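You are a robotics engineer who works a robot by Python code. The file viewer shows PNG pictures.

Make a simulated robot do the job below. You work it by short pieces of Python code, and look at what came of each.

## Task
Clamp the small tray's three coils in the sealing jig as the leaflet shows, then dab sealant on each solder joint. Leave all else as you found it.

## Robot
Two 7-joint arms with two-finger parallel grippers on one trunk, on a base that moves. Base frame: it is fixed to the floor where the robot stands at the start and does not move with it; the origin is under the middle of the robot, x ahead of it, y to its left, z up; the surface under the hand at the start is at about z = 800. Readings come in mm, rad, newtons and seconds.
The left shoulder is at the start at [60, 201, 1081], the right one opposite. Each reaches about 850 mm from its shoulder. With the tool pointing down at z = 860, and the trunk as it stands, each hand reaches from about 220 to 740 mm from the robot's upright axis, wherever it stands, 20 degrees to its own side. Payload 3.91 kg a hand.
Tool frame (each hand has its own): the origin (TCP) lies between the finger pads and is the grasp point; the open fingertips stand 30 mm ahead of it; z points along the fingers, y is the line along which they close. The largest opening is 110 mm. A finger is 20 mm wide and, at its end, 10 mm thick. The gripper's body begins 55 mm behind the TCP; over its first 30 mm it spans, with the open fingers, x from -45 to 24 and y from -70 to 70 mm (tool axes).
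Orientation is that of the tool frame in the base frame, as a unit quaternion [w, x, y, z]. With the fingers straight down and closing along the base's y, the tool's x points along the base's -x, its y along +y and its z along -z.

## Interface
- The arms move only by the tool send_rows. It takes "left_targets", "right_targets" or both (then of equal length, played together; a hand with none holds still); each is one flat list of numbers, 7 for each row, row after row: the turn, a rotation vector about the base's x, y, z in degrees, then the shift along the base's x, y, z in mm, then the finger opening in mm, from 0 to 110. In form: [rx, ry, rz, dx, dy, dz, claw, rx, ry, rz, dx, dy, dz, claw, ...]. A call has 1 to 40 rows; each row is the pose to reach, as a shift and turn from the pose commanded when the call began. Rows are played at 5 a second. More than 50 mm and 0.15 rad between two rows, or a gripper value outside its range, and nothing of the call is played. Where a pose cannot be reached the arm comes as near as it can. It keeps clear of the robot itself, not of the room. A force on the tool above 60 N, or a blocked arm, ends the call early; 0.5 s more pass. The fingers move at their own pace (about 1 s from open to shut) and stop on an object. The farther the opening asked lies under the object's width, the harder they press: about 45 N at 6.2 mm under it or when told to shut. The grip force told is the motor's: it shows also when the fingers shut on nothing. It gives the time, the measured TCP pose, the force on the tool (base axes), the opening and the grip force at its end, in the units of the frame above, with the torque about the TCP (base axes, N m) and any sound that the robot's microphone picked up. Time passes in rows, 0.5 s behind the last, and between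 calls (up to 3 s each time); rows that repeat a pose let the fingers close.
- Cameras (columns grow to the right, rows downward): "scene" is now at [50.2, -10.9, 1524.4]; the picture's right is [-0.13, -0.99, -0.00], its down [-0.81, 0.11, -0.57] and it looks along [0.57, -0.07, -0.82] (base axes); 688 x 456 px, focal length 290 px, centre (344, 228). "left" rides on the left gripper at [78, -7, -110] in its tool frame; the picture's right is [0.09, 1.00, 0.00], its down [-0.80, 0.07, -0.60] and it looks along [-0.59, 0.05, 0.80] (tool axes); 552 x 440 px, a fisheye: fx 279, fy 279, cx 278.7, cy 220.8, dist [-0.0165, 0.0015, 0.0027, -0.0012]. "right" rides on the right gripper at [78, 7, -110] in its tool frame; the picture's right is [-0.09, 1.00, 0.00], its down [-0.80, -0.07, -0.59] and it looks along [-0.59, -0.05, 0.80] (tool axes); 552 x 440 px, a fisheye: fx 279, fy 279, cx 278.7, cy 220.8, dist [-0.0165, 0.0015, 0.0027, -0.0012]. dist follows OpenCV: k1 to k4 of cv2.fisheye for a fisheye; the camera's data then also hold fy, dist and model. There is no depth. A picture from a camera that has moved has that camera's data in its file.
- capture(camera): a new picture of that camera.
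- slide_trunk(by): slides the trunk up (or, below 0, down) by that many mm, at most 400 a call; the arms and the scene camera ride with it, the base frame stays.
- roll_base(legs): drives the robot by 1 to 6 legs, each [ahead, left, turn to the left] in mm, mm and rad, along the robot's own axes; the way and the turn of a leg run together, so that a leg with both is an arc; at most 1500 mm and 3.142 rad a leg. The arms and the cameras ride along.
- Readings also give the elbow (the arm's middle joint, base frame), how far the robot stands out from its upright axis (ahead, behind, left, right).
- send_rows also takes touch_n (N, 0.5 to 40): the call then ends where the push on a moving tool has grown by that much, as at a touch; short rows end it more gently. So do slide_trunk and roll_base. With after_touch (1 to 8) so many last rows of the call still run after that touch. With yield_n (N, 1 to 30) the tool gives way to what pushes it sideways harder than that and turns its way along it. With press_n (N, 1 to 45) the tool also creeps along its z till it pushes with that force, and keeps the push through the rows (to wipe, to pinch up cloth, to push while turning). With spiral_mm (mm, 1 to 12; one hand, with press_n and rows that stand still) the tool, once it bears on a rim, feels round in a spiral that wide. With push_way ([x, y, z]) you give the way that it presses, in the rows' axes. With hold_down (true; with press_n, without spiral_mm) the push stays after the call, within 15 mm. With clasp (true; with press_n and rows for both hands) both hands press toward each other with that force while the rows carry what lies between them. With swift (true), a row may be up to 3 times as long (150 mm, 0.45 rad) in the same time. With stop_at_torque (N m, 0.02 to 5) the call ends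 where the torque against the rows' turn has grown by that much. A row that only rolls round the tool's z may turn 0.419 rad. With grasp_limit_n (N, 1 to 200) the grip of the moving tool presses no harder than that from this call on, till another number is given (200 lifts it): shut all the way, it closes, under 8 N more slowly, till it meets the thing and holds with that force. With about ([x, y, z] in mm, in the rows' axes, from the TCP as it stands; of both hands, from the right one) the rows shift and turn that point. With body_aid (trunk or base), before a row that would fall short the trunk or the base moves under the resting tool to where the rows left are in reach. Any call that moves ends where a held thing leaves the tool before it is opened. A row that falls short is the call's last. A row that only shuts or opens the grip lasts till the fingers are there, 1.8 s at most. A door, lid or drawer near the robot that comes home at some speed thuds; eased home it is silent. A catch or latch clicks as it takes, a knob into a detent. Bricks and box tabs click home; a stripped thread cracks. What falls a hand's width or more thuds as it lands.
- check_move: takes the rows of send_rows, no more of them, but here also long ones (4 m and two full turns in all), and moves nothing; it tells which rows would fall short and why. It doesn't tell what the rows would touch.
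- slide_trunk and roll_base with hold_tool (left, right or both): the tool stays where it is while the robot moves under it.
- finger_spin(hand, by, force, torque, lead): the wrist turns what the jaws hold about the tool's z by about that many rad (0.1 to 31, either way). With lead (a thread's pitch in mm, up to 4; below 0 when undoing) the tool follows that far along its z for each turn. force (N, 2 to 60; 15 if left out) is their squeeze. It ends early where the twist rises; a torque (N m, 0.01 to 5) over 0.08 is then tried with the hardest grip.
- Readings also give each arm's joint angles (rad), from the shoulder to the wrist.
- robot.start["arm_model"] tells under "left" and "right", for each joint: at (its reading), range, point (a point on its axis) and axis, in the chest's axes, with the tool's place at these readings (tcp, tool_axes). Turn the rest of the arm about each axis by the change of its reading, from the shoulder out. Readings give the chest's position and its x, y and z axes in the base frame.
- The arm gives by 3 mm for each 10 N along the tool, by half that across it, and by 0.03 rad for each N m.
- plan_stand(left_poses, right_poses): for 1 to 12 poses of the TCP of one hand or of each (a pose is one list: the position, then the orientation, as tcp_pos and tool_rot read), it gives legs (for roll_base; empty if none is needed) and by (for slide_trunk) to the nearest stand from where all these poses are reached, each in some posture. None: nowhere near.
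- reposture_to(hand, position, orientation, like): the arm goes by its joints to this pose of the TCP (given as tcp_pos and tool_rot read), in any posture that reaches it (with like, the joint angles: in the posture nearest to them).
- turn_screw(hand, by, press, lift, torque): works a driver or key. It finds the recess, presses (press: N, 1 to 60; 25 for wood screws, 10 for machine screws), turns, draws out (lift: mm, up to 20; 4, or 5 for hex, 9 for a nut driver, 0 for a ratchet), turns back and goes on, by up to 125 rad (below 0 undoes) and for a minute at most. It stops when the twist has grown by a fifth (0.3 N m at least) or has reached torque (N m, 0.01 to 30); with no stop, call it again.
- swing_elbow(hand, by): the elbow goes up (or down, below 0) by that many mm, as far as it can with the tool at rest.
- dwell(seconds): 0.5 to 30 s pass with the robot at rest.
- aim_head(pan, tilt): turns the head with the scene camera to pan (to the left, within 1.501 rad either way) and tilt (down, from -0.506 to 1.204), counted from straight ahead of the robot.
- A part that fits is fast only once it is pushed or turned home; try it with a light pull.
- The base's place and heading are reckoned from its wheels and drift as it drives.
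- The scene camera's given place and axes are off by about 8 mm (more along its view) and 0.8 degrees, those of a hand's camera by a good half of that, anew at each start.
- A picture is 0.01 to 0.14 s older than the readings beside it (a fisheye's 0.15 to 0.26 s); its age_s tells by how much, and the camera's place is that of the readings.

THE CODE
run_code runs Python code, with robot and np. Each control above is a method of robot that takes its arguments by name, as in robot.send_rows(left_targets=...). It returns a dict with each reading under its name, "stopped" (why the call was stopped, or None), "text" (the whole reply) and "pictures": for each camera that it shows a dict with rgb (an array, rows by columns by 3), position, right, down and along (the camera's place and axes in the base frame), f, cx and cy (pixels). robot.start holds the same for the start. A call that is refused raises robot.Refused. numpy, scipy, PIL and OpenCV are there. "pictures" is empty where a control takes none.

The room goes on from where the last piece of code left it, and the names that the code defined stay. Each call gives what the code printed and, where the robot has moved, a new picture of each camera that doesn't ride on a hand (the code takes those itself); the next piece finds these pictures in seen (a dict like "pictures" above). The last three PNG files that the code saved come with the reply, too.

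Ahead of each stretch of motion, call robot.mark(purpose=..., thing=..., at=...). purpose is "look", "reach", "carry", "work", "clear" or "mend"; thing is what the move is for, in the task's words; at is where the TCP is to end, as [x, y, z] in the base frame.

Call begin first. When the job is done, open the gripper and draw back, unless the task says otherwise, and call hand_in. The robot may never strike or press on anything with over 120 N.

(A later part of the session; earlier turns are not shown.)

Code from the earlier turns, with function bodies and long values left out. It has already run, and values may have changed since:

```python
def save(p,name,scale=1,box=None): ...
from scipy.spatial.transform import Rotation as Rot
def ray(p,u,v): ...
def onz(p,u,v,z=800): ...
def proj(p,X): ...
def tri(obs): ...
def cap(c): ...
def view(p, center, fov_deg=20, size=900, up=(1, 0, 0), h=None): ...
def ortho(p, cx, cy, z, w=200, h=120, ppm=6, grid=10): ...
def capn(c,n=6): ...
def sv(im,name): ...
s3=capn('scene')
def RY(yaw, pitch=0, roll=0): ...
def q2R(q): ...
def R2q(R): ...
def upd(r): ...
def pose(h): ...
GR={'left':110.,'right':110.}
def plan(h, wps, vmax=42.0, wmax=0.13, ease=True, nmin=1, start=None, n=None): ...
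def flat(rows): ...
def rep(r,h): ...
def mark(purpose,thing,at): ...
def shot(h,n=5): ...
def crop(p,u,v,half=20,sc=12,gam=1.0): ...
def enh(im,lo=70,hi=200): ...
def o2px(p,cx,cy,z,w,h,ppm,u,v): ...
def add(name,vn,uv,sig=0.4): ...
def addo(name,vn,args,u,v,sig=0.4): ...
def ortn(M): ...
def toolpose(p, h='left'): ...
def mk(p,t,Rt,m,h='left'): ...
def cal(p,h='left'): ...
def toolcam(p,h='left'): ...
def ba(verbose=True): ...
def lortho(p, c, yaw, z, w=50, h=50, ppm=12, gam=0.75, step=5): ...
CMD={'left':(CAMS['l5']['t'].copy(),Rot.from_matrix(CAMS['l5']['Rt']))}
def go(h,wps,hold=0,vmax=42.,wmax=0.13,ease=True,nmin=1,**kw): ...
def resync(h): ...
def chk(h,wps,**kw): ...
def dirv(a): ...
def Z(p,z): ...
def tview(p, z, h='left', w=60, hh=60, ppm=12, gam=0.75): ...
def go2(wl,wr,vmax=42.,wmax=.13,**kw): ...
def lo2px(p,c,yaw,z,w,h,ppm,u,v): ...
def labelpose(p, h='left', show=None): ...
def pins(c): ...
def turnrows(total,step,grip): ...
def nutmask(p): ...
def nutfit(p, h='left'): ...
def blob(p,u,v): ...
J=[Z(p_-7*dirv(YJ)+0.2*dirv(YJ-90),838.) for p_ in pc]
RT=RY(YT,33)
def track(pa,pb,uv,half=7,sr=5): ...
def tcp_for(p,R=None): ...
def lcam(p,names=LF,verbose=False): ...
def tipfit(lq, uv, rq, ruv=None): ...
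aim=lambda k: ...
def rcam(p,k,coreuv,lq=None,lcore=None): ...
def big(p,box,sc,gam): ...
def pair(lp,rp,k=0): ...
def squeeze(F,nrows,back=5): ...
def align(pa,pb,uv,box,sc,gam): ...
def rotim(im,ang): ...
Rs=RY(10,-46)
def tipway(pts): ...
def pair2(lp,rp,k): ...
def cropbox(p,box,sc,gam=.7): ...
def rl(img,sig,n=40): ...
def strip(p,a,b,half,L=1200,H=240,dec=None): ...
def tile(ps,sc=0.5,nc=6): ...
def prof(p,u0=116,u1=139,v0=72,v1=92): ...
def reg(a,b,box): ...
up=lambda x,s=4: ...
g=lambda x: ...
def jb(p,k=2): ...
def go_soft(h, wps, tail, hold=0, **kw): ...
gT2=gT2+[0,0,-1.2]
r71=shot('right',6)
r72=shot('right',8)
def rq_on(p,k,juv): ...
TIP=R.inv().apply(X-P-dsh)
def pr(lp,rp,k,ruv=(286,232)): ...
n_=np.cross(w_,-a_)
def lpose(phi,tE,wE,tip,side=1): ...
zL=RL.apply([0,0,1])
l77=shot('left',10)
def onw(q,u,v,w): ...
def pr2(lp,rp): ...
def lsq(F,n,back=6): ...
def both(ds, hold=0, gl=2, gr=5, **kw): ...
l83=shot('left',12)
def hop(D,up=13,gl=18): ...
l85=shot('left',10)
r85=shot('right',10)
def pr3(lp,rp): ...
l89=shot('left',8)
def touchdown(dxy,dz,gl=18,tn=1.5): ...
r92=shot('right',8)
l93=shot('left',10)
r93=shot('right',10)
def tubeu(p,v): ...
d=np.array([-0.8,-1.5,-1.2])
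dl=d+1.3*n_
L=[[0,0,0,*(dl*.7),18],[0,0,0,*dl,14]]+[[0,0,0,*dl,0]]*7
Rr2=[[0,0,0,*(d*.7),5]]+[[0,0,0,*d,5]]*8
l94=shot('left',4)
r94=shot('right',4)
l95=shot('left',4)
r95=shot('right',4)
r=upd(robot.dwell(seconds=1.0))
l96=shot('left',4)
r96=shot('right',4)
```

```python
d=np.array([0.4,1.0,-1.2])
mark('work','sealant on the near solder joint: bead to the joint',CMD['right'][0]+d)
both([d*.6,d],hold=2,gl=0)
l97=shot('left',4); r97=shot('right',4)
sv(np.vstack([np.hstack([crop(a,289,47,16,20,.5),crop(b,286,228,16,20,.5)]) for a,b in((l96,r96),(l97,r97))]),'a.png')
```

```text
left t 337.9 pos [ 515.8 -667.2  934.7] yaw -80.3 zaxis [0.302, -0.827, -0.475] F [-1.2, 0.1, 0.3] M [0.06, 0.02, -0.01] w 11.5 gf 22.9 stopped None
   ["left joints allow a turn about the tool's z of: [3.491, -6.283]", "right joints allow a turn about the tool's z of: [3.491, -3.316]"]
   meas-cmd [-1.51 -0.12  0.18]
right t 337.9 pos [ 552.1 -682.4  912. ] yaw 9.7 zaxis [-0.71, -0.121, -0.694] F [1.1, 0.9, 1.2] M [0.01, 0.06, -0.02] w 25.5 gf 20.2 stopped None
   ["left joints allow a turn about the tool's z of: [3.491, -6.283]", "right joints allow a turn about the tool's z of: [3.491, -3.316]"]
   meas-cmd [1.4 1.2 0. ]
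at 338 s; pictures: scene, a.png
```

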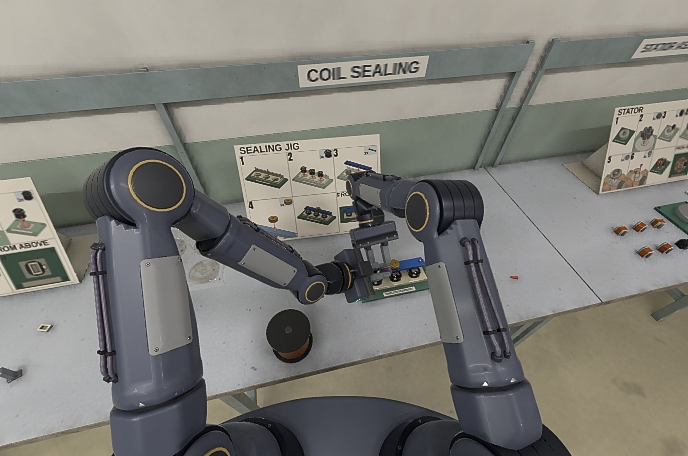

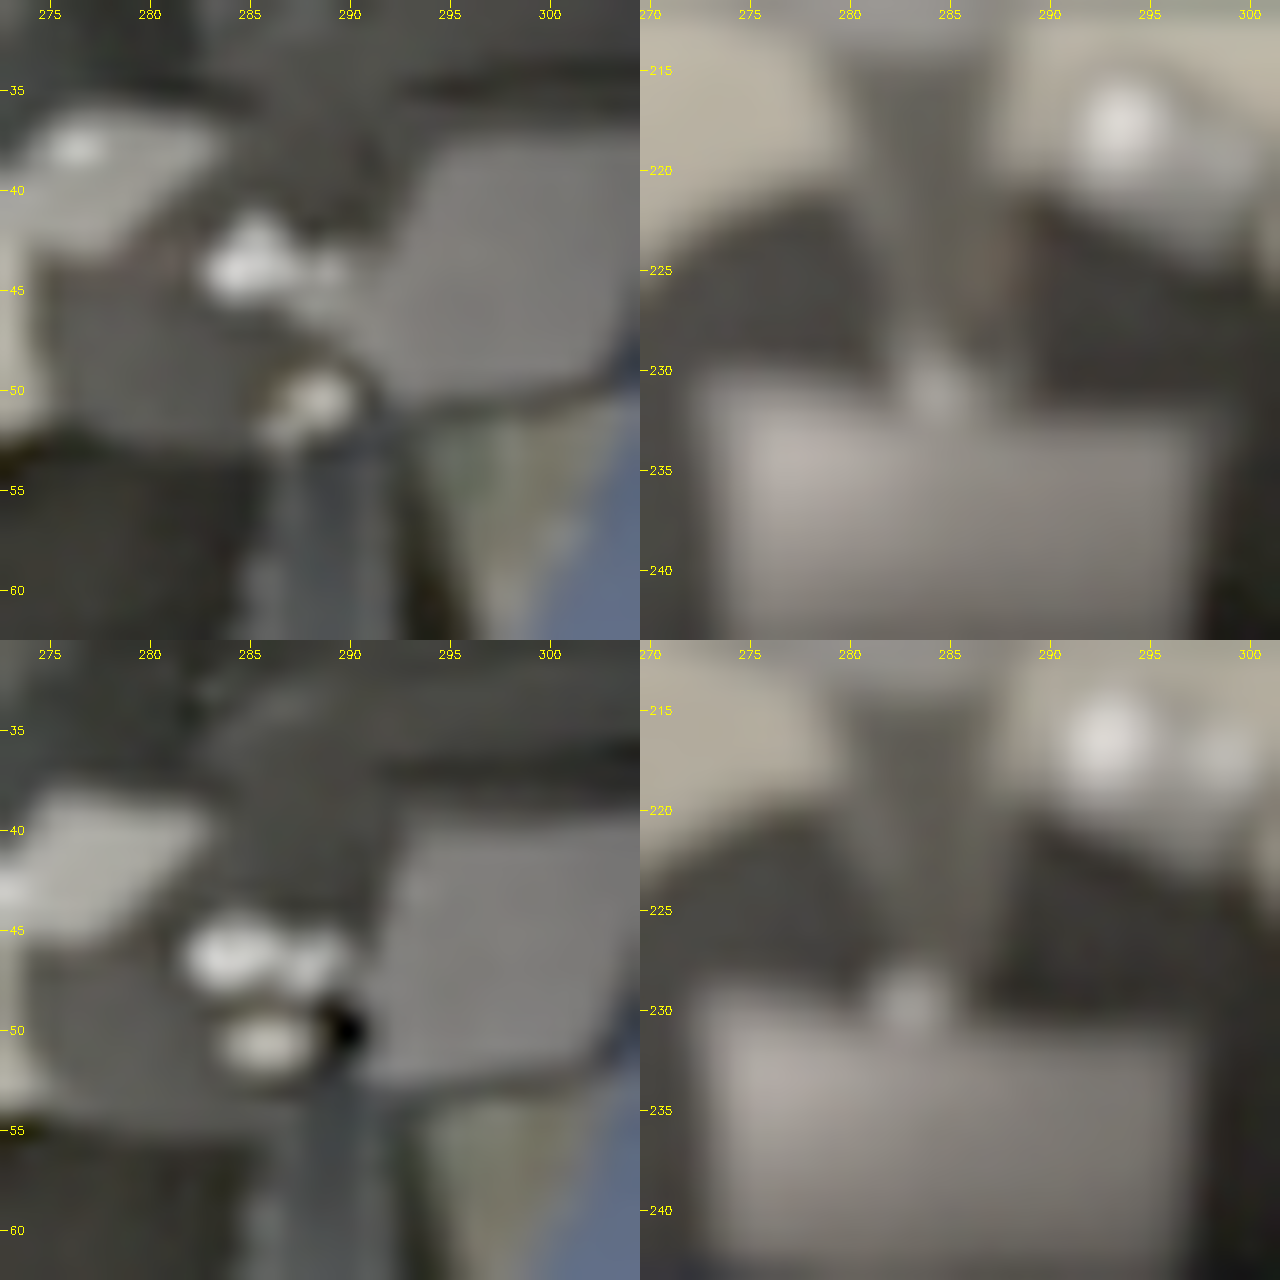

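```python
mark('work','sealant on the near solder joint: touch the bead onto it',CMD['right'][0]+[0,0,-4])
r=touchdown((-0.2,0.0),-6,gl=0,tn=2.5)
l98=shot('left',6); r98=shot('right',6)
sv(np.vstack([np.hstack([crop(a,289,47,16,20,.5),crop(b,286,228,16,20,.5)]) for a,b in((l97,r97),(l98,r98))]),'a.png')
```

```text
left t 339.4 pos [ 517.3 -666.   933. ] yaw -80.0 zaxis [0.307, -0.827, -0.471] F [-0.6, -0.4, 0.0] M [0.01, 0.02, -0.02] w 11.5 gf 23.1 stopped stopped in row 5 (left hand): the force on the tool changed by as much as was asked; the commanded pose now lies on the row's line, as far along as the tool got
   ["left joints allow a turn about the tool's z of: [3.491, -6.283]", "right joints allow a turn about the tool's z of: [3.491, -3.316]", "stopped in row 5 (left hand): the force on the tool changed by as much as was asked; the commanded pose now lies on the row's line, as far along as the tool got"]
right t 339.4 pos [ 552.1 -681.9  908.9] yaw 9.8 zaxis [-0.71, -0.122, -0.694] F [0.8, -0.1, 0.5] M [0.02, -0.03, 0.03] w 25.5 gf 20.7 stopped stopped in row 5 (left hand): the force on the tool changed by as much as was asked; the commanded pose now lies on the row's line, as far along as the tool got
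   ["left joints allow a turn about the tool's z of: [3.491, -6.283]", "right joints allow a turn about the tool's z of: [3.491, -3.316]", "stopped in row 5 (left hand): the force on the tool changed by as much as was asked; the commanded pose now lies on the row's line, as far along as the tool got"]
at 339 s; pictures: scene, a.png
```

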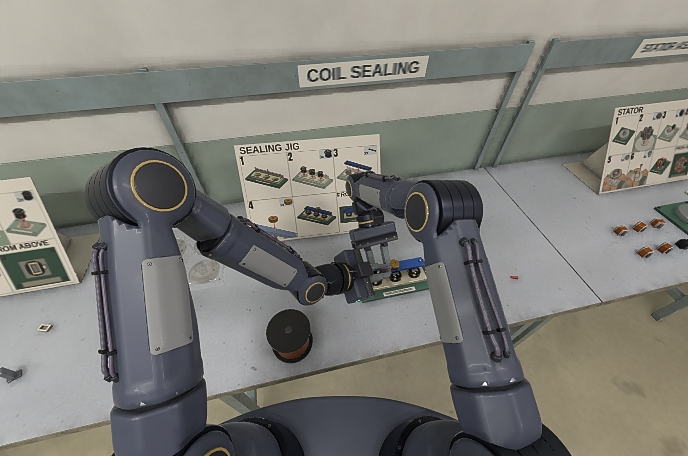

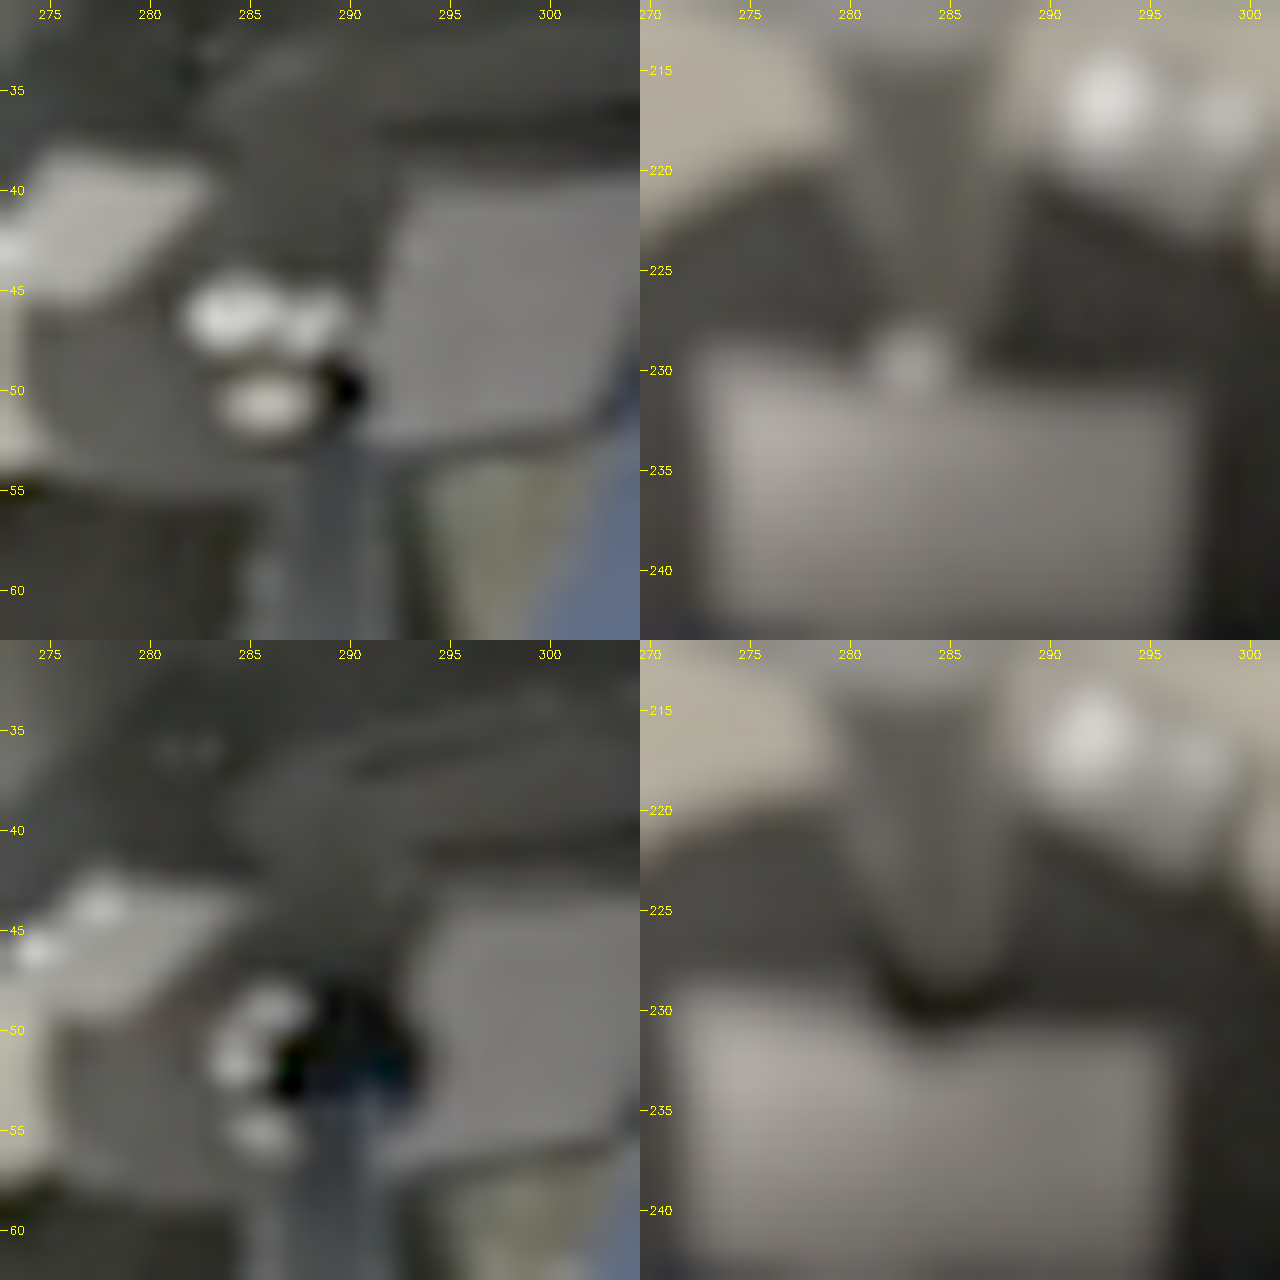

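```python
back=-zL
ls=[0*back,2*back,10*back,24*back,40*back,50*back,55*back,55*back,55*back]
rs=[[0,0,0]]*4+[[0,0,2],[0,0,6],[0,0,11],[0,0,14],[0,0,14]]
mark('clear','sealant tube: left hand lets go, nozzle lifts off the near solder joint',CMD['right'][0]+[0,0,14])
r=upd(robot.send_rows(left_targets=flat([[0,0,0,*d,26] for d in ls]),right_targets=flat([[0,0,0,*d,5] for d in rs]),grasp_limit_n=10))
rep(r,'left');rep(r,'right')
CMD['left']=(CMD['left'][0]+ls[-1],CMD['left'][1]);CMD['right']=(CMD['right'][0]+rs[-1],CMD['right'][1]);GR['left']=26
l99=shot('left',14); r99=shot('right',14)
sv(big(l99,(235,10,345,120),10,.55),'a.png');sv(big(r99,(130,190,330,265),8,.55),'b.png')
```

```text
left t 341.7 pos [ 498.1 -621.1  957.5] yaw -80.1 zaxis [0.305, -0.826, -0.473] F [0.5, 0.5, 0.7] M [-0.04, 0.01, 0.02] w 26.6 gf 0.1 stopped None
   ["left joints allow a turn about the tool's z of: [3.491, -6.283]", "right joints allow a turn about the tool's z of: [3.491, -3.316]"]
right t 341.7 pos [ 552.4 -680.4  922.9] yaw 9.8 zaxis [-0.71, -0.122, -0.694] F [-0.2, 1.0, -0.2] M [0.03, -0.02, -0.01] w 26.1 gf 9.8 stopped None
   ["left joints allow a turn about the tool's z of: [3.491, -6.283]", "right joints allow a turn about the tool's z of: [3.491, -3.316]"]
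at 342 s; pictures: scene, a.png, b.png
```

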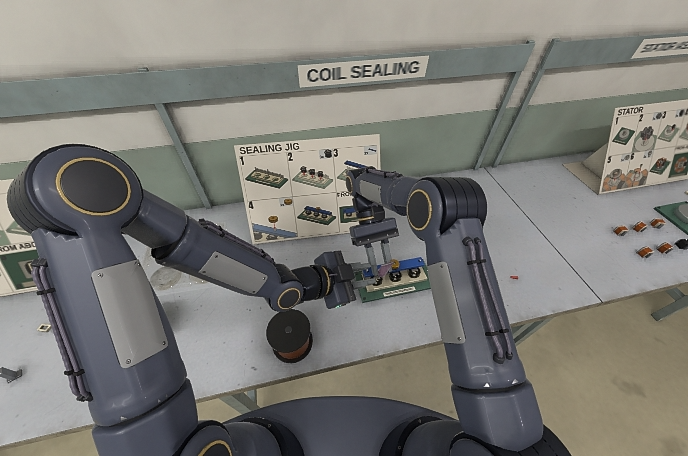

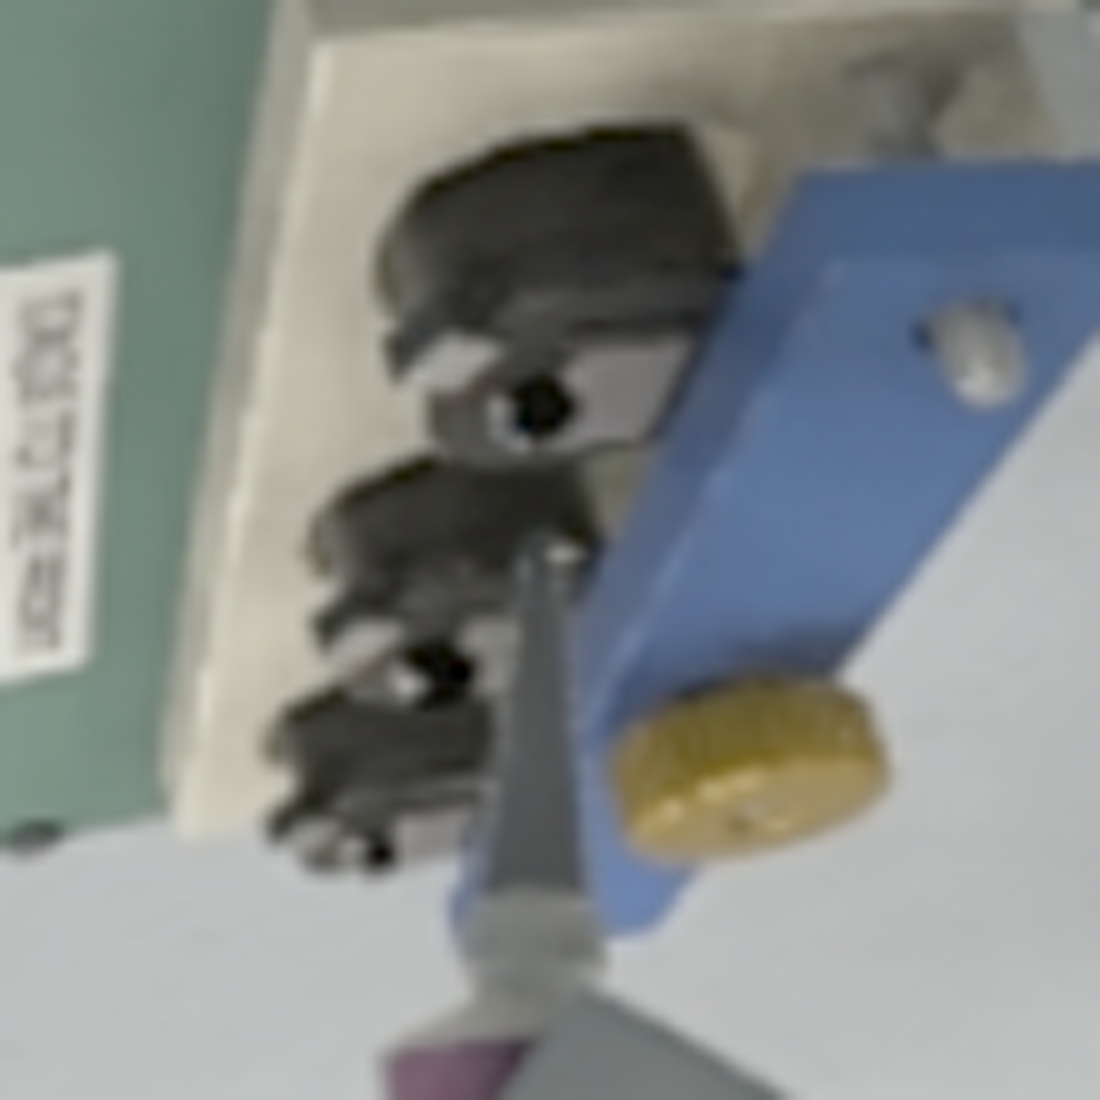

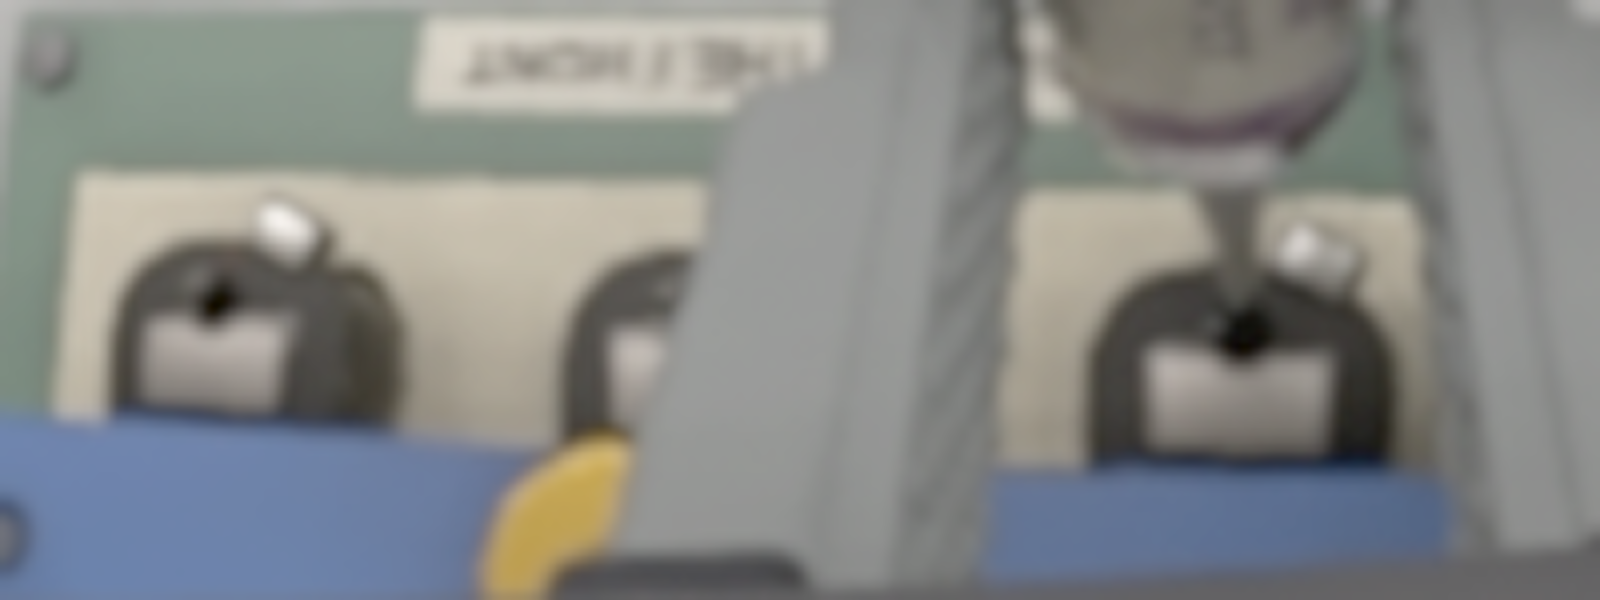

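```python
sv(np.hstack([big(r72,(200,60,360,260),4,.7),big(r99,(200,60,360,260),4,.7)]),'a.png')
p0=CMD['right'][0]
wr=[(p0+[0,-30,12],Rs,5),(np.array([548,-800,938.]),Rs,5),(np.array([522,-895,927.]),RY(30,-6),5),(gT2+[0,0,36],RT,5),(gT2+[0,0,10],RT,5)]
RLend=RY(-70,35,0)
wl=[(np.array([480,-545,1010.]),RLend,60)]
rows=plan('right',wr,start=CMD['right'])
for rw in rows:
    R_=Rot.from_rotvec(np.radians(rw[:3]))*CMD['right'][1];P_=p0+rw[3:6]
    print(P_.round(0),'tip',(P_+R_.apply(TIP)).round(0),'tail',(P_+R_.apply([60.5,1,-3])).round(0))
chk('right',wr);chk('left',wl);print(gT2,np.degrees((RLend*CMD['left'][1].inv()).magnitude()))
```

```text
[ 552. -703.  933.] tip [ 552. -702.  862.] tail [ 513. -708.  978.]
[ 551. -744.  937.] tip [ 551. -744.  866.] tail [ 512. -750.  982.]
[ 549. -786.  938.] tip [ 549. -786.  867.] tail [ 510. -792.  984.]
[ 546. -817.  938.] tip [ 544. -817.  867.] tail [ 507. -826.  984.]
[ 539. -844.  936.] tip [ 536. -845.  865.] tail [ 504. -857.  983.]
[ 532. -867.  933.] tip [ 527. -869.  862.] tail [ 499. -884.  981.]
[ 525. -886.  929.] tip [ 519. -889.  859.] tail [ 496. -906.  978.]
[ 521. -899.  926.] tip [ 516. -901.  855.] tail [ 492. -923.  974.]
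[ 517. -911.  923.] tip [ 519. -907.  852.] tail [ 485. -939.  966.]
[ 514. -922.  920.] tip [ 522. -912.  851.] tail [ 478. -954.  957.]
[ 510. -933.  918.] tip [ 525. -917.  850.] tail [ 472. -968.  949.]
[ 507. -943.  915.] tip [ 527. -921.  851.] tail [ 467. -981.  939.]
[ 504. -952.  911.] tip [ 530. -924.  852.] tail [ 462. -993.  928.]
[ 502. -961.  908.] tip [ 532. -927.  853.] tail [  459. -1002.   917.]
[ 499. -968.  903.] tip [ 534. -930.  854.] tail [  457. -1010.   905.]
[ 498. -974.  897.] tip [ 536. -931.  856.] tail [  455. -1017.   892.]
[ 496. -978.  890.] tip [ 537. -932.  856.] tail [  455. -1021.   877.]
[ 495. -981.  882.] tip [ 539. -932.  856.] tail [  456. -1023.   862.]
[ 495. -983.  872.] tip [ 540. -932.  854.] tail [  458. -1023.   844.]
[ 494. -983.  857.] tip [ 540. -931.  844.] tail [  459. -1022.   827.]
[ 494. -983.  841.] tip [ 540. -931.  827.] tail [  459. -1022.   810.]
21 rows
every row is in reach
13 rows
every row is in reach
[ 494.49 -983.25  830.6 ] 78.84964560971453
at 342 s; pictures: scene, a.png
```

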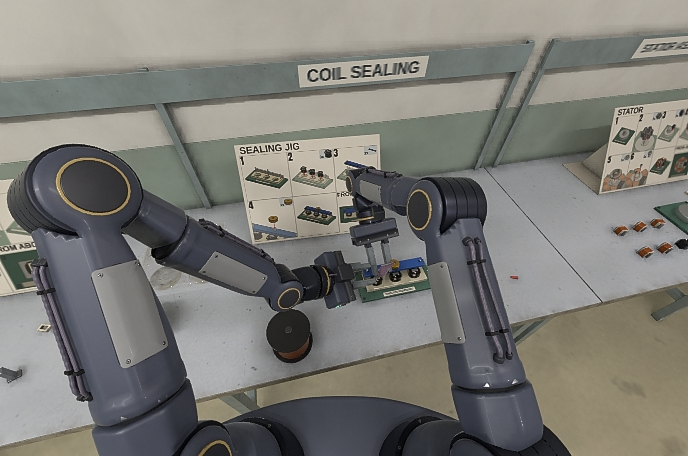

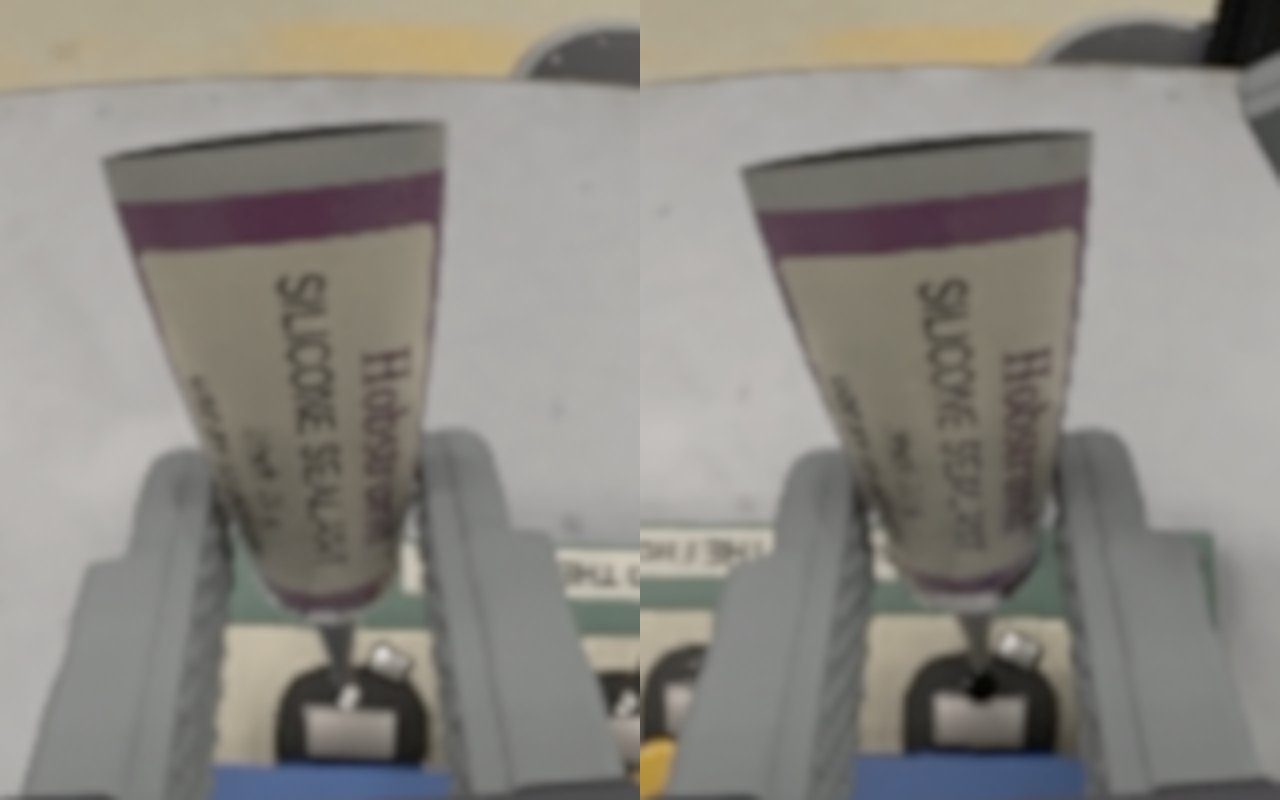

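```python
land=gT2+[0.8,1.0,1.6]
wl=[(np.array([478,-555,1005.]),CMD['left'][1],50)]
a=plan('left',wl,start=CMD['left'],vmax=20);b=plan('right',wr,start=CMD['right'])
p0,r0=CMD['right']
ex=[np.r_[np.degrees((RT*r0.inv()).as_rotvec()),p_-p0,5] for p_ in (land+[0,0,3],land)]
b=np.vstack([b]+ex);a=np.vstack([a]+[a[-1:]]*(len(b)-len(a)))
mark('carry','sealant tube back to its place on the bench',land)
r=upd(robot.send_rows(left_targets=flat(a),right_targets=flat(b)))
rep(r,'left');rep(r,'right')
if not r['stopped']:
    CMD['left']=(wl[0][0],wl[0][1]);CMD['right']=(land,RT);GR['left']=50
r100=shot('right',4);l100=shot('left',12)
sv(np.hstack([big(r71,(180,40,380,280),4,.7),big(r100,(180,40,380,280),4,.7)]),'a.png')
sv(big(l100,(220,0,360,130),8,.55),'b.png')
```

```text
left t 347.0 pos [ 475.1 -555.8 1002.9] yaw -79.9 zaxis [0.309, -0.824, -0.474] F [0.2, 0.1, 0.4] M [0.04, 0.0, 0.0] w 50.2 gf 0.2 stopped None
   ["left joints allow a turn about the tool's z of: [2.793, -6.283]", "right joints allow a turn about the tool's z of: [5.585, -1.92]"]
right t 347.0 pos [ 493.4 -981.7  831.5] yaw 48.7 zaxis [0.36, 0.413, -0.836] F [0.3, 0.3, -0.1] M [0.02, 0.01, -0.02] w 26.1 gf 10.2 stopped None
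   ["left joints allow a turn about the tool's z of: [2.793, -6.283]", "right joints allow a turn about the tool's z of: [5.585, -1.92]"]
at 347 s; pictures: scene, a.png, b.png
```

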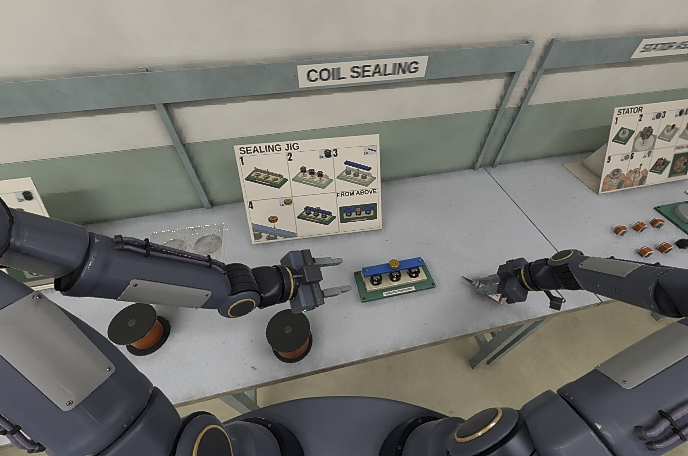

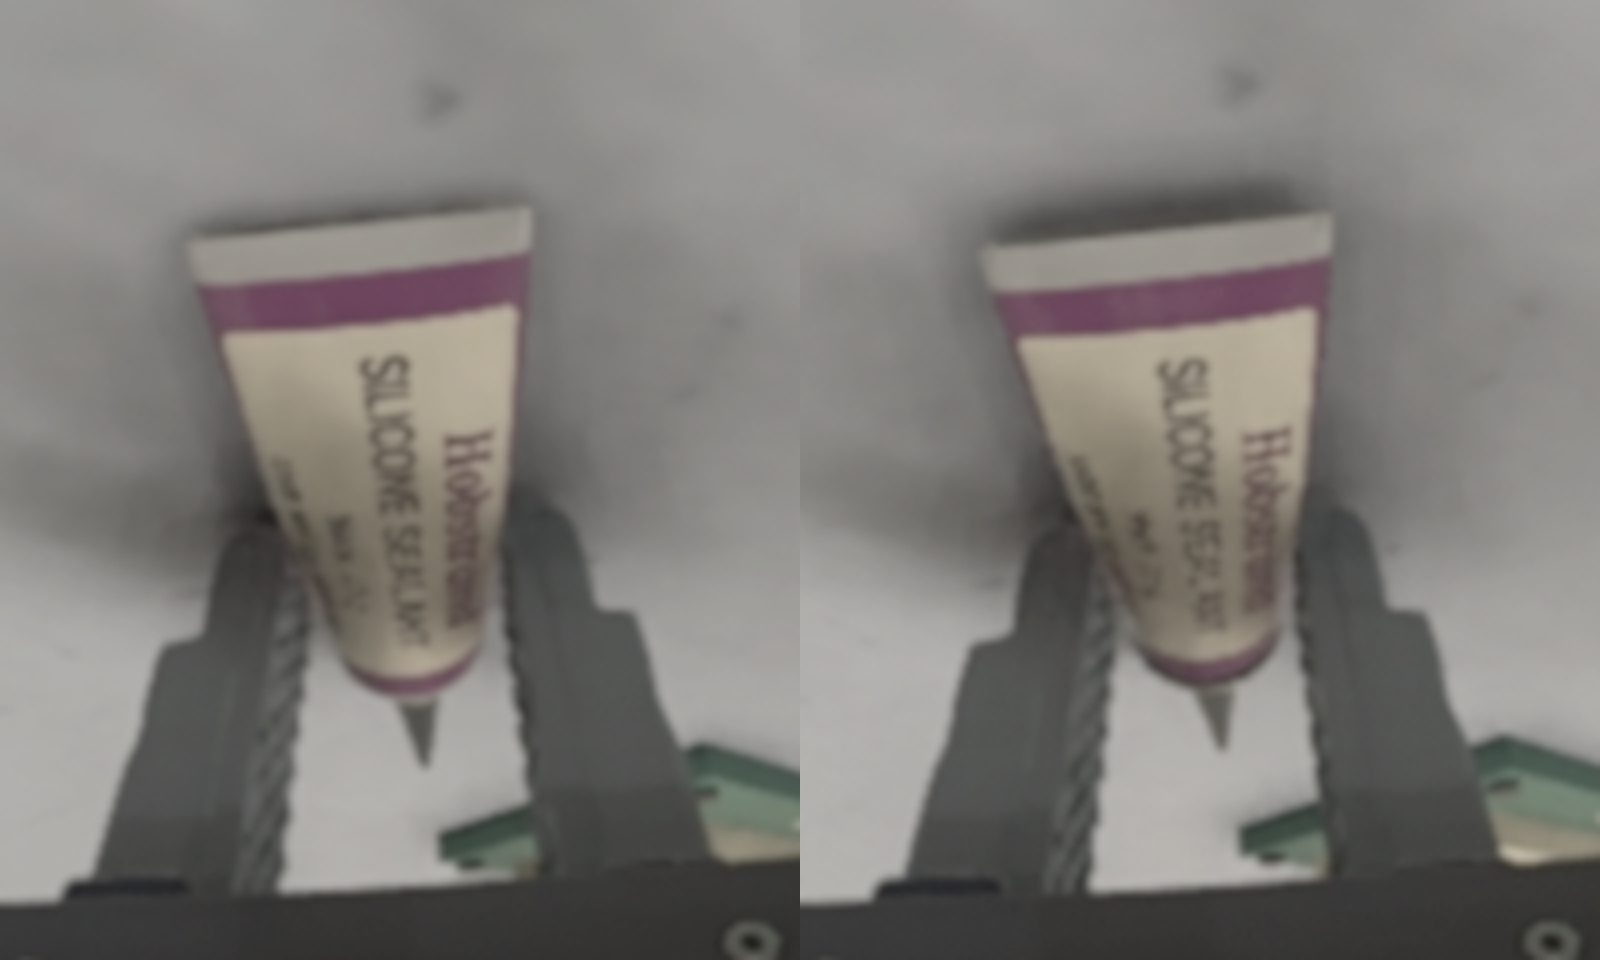

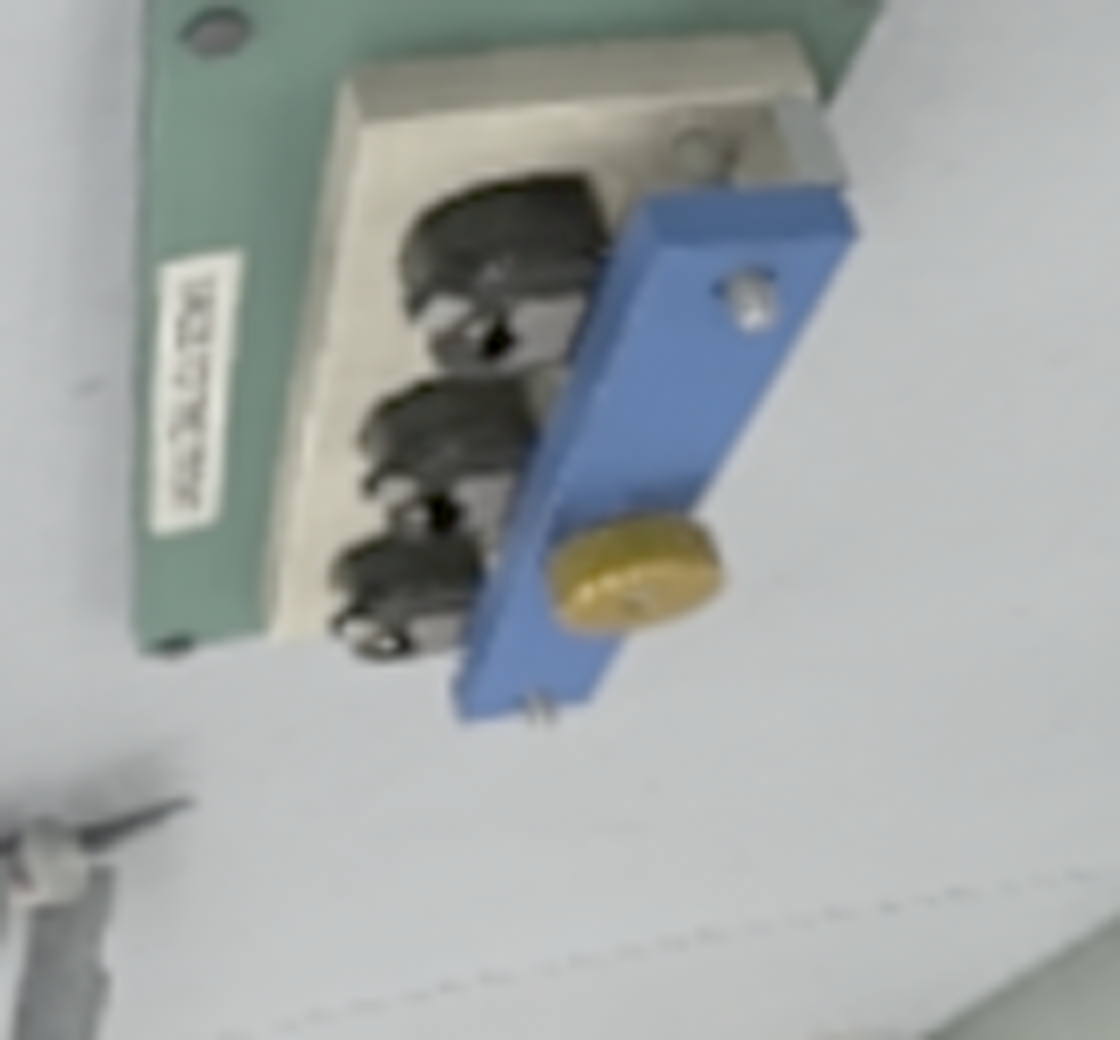

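```python
def top(p,k,h='right',w=30):
    q=cal(p,h);im=ortho(q,J[k][0]+3,J[k][1],837.5,w=w,h=w,ppm=12,grid=0)
    return (255*(im/255.)**.6).astype(np.uint8)
row1=np.hstack([top(r72,2),top(r85,2),top(r93,2),top(r99,2)])
row2=np.hstack([top(r72,1),top(r92,1),top(r93,1),top(r99,0)])
row3=np.hstack([top(l77,2,'left'),top(l83,2,'left'),top(l85,2,'left'),top(l99,0,'left')])
sv(np.vstack([row1,row2,row3]),'a.png')
```

```text
at 347 s; pictures: a.png
```

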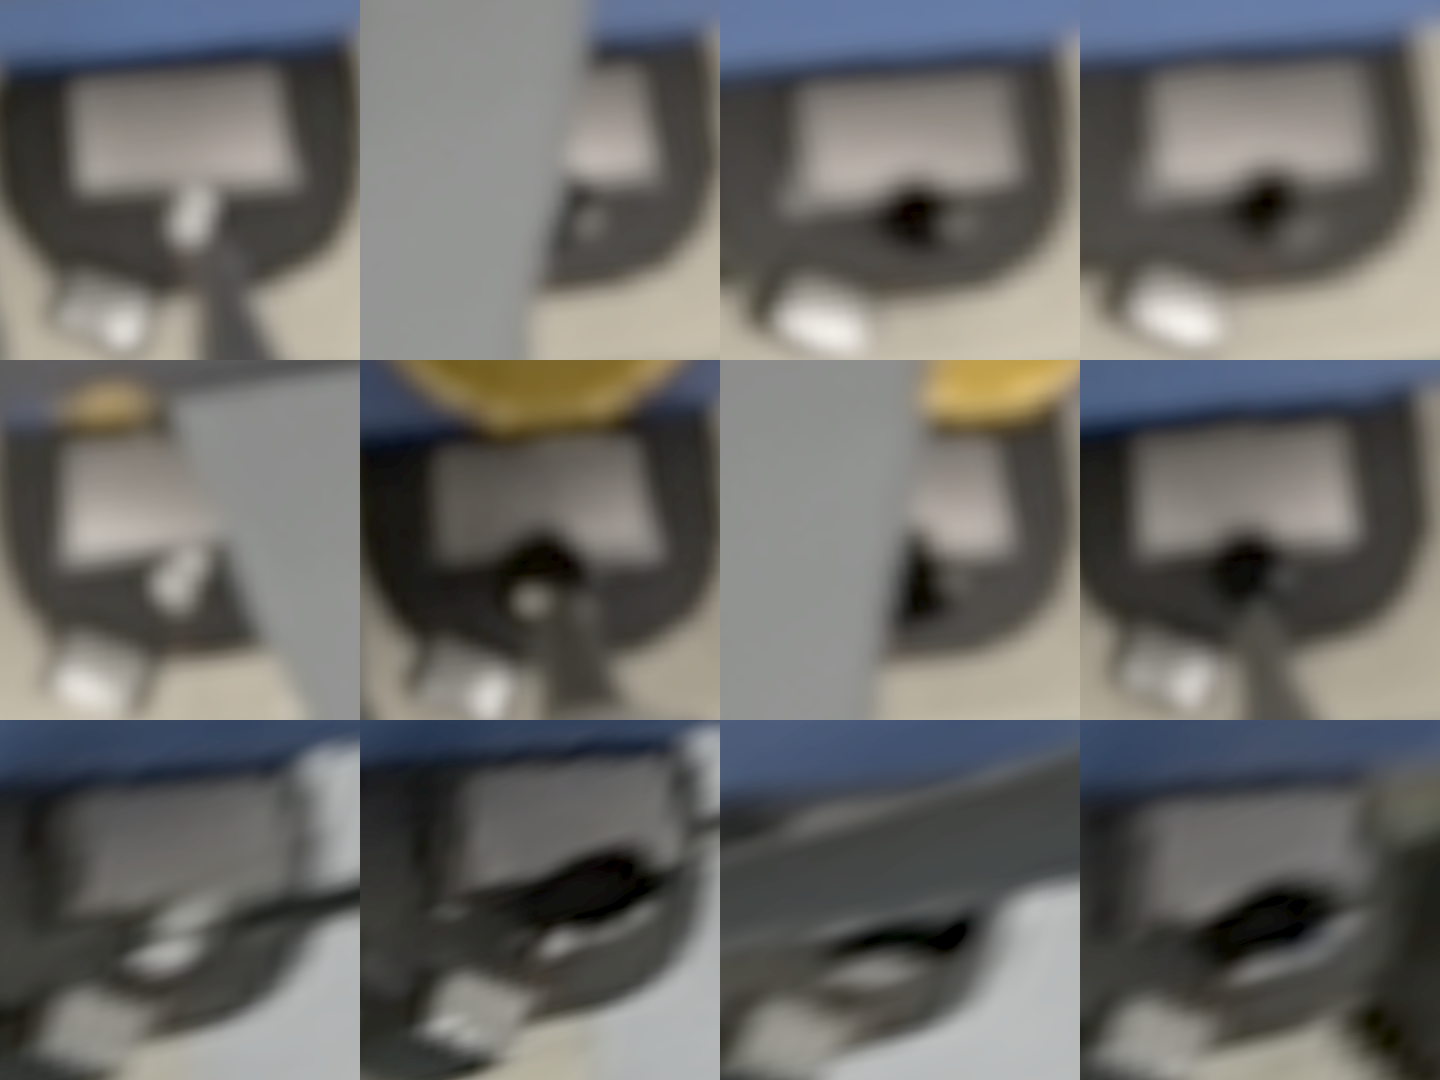

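```python
zR=RT.apply([0,0,1])
end=land+np.array([-25,-25,140.])
mark('clear','sealant tube: let go and draw back',end)
ds=[[0,0,0],[0,0,0],[-1,-1,6],[-5,-5,22],[-11,-11,52],[-18,-18,90],[-23,-23,123],[-25,-25,140]];gs=[36,42,46,50,50,50,50,50]
r=upd(robot.send_rows(right_targets=flat([[0,0,0,*d,g] for d,g in zip(ds,gs)]),grasp_limit_n=200));rep(r,'right');rep(r,'left')
CMD['right']=(end,RT);GR['right']=50
r101=shot('right',10);s101=robot.capture(camera='scene')['pictures']['scene']
sv(big(r101,(0,0,552,440),2,.75),'a.png')
sv(np.vstack([big(s3,(90,130,560,380),3,.9),big(s101,(90,130,560,380),3,.9)]),'b.png')
sv(big(s101,(345,245,445,310),12,.7),'c.png')
```

```text
right t 349.7 pos [  468.4 -1007.2   972.2] yaw 48.7 zaxis [0.358, 0.413, -0.837] F [0.1, 0.5, 0.2] M [0.0, 0.02, 0.0] w 50.0 gf 0.1 stopped None
   ["right joints allow a turn about the tool's z of: [5.236, -2.094]"]
left t 349.7 pos [ 475.1 -555.6 1002.9] yaw -79.9 zaxis [0.309, -0.824, -0.474] F [0.1, -0.7, 0.4] M [0.01, 0.0, -0.02] w 50.2 gf 0.0 stopped None
   ["right joints allow a turn about the tool's z of: [5.236, -2.094]"]
at 350 s; pictures: scene, a.png, b.png, c.png
```

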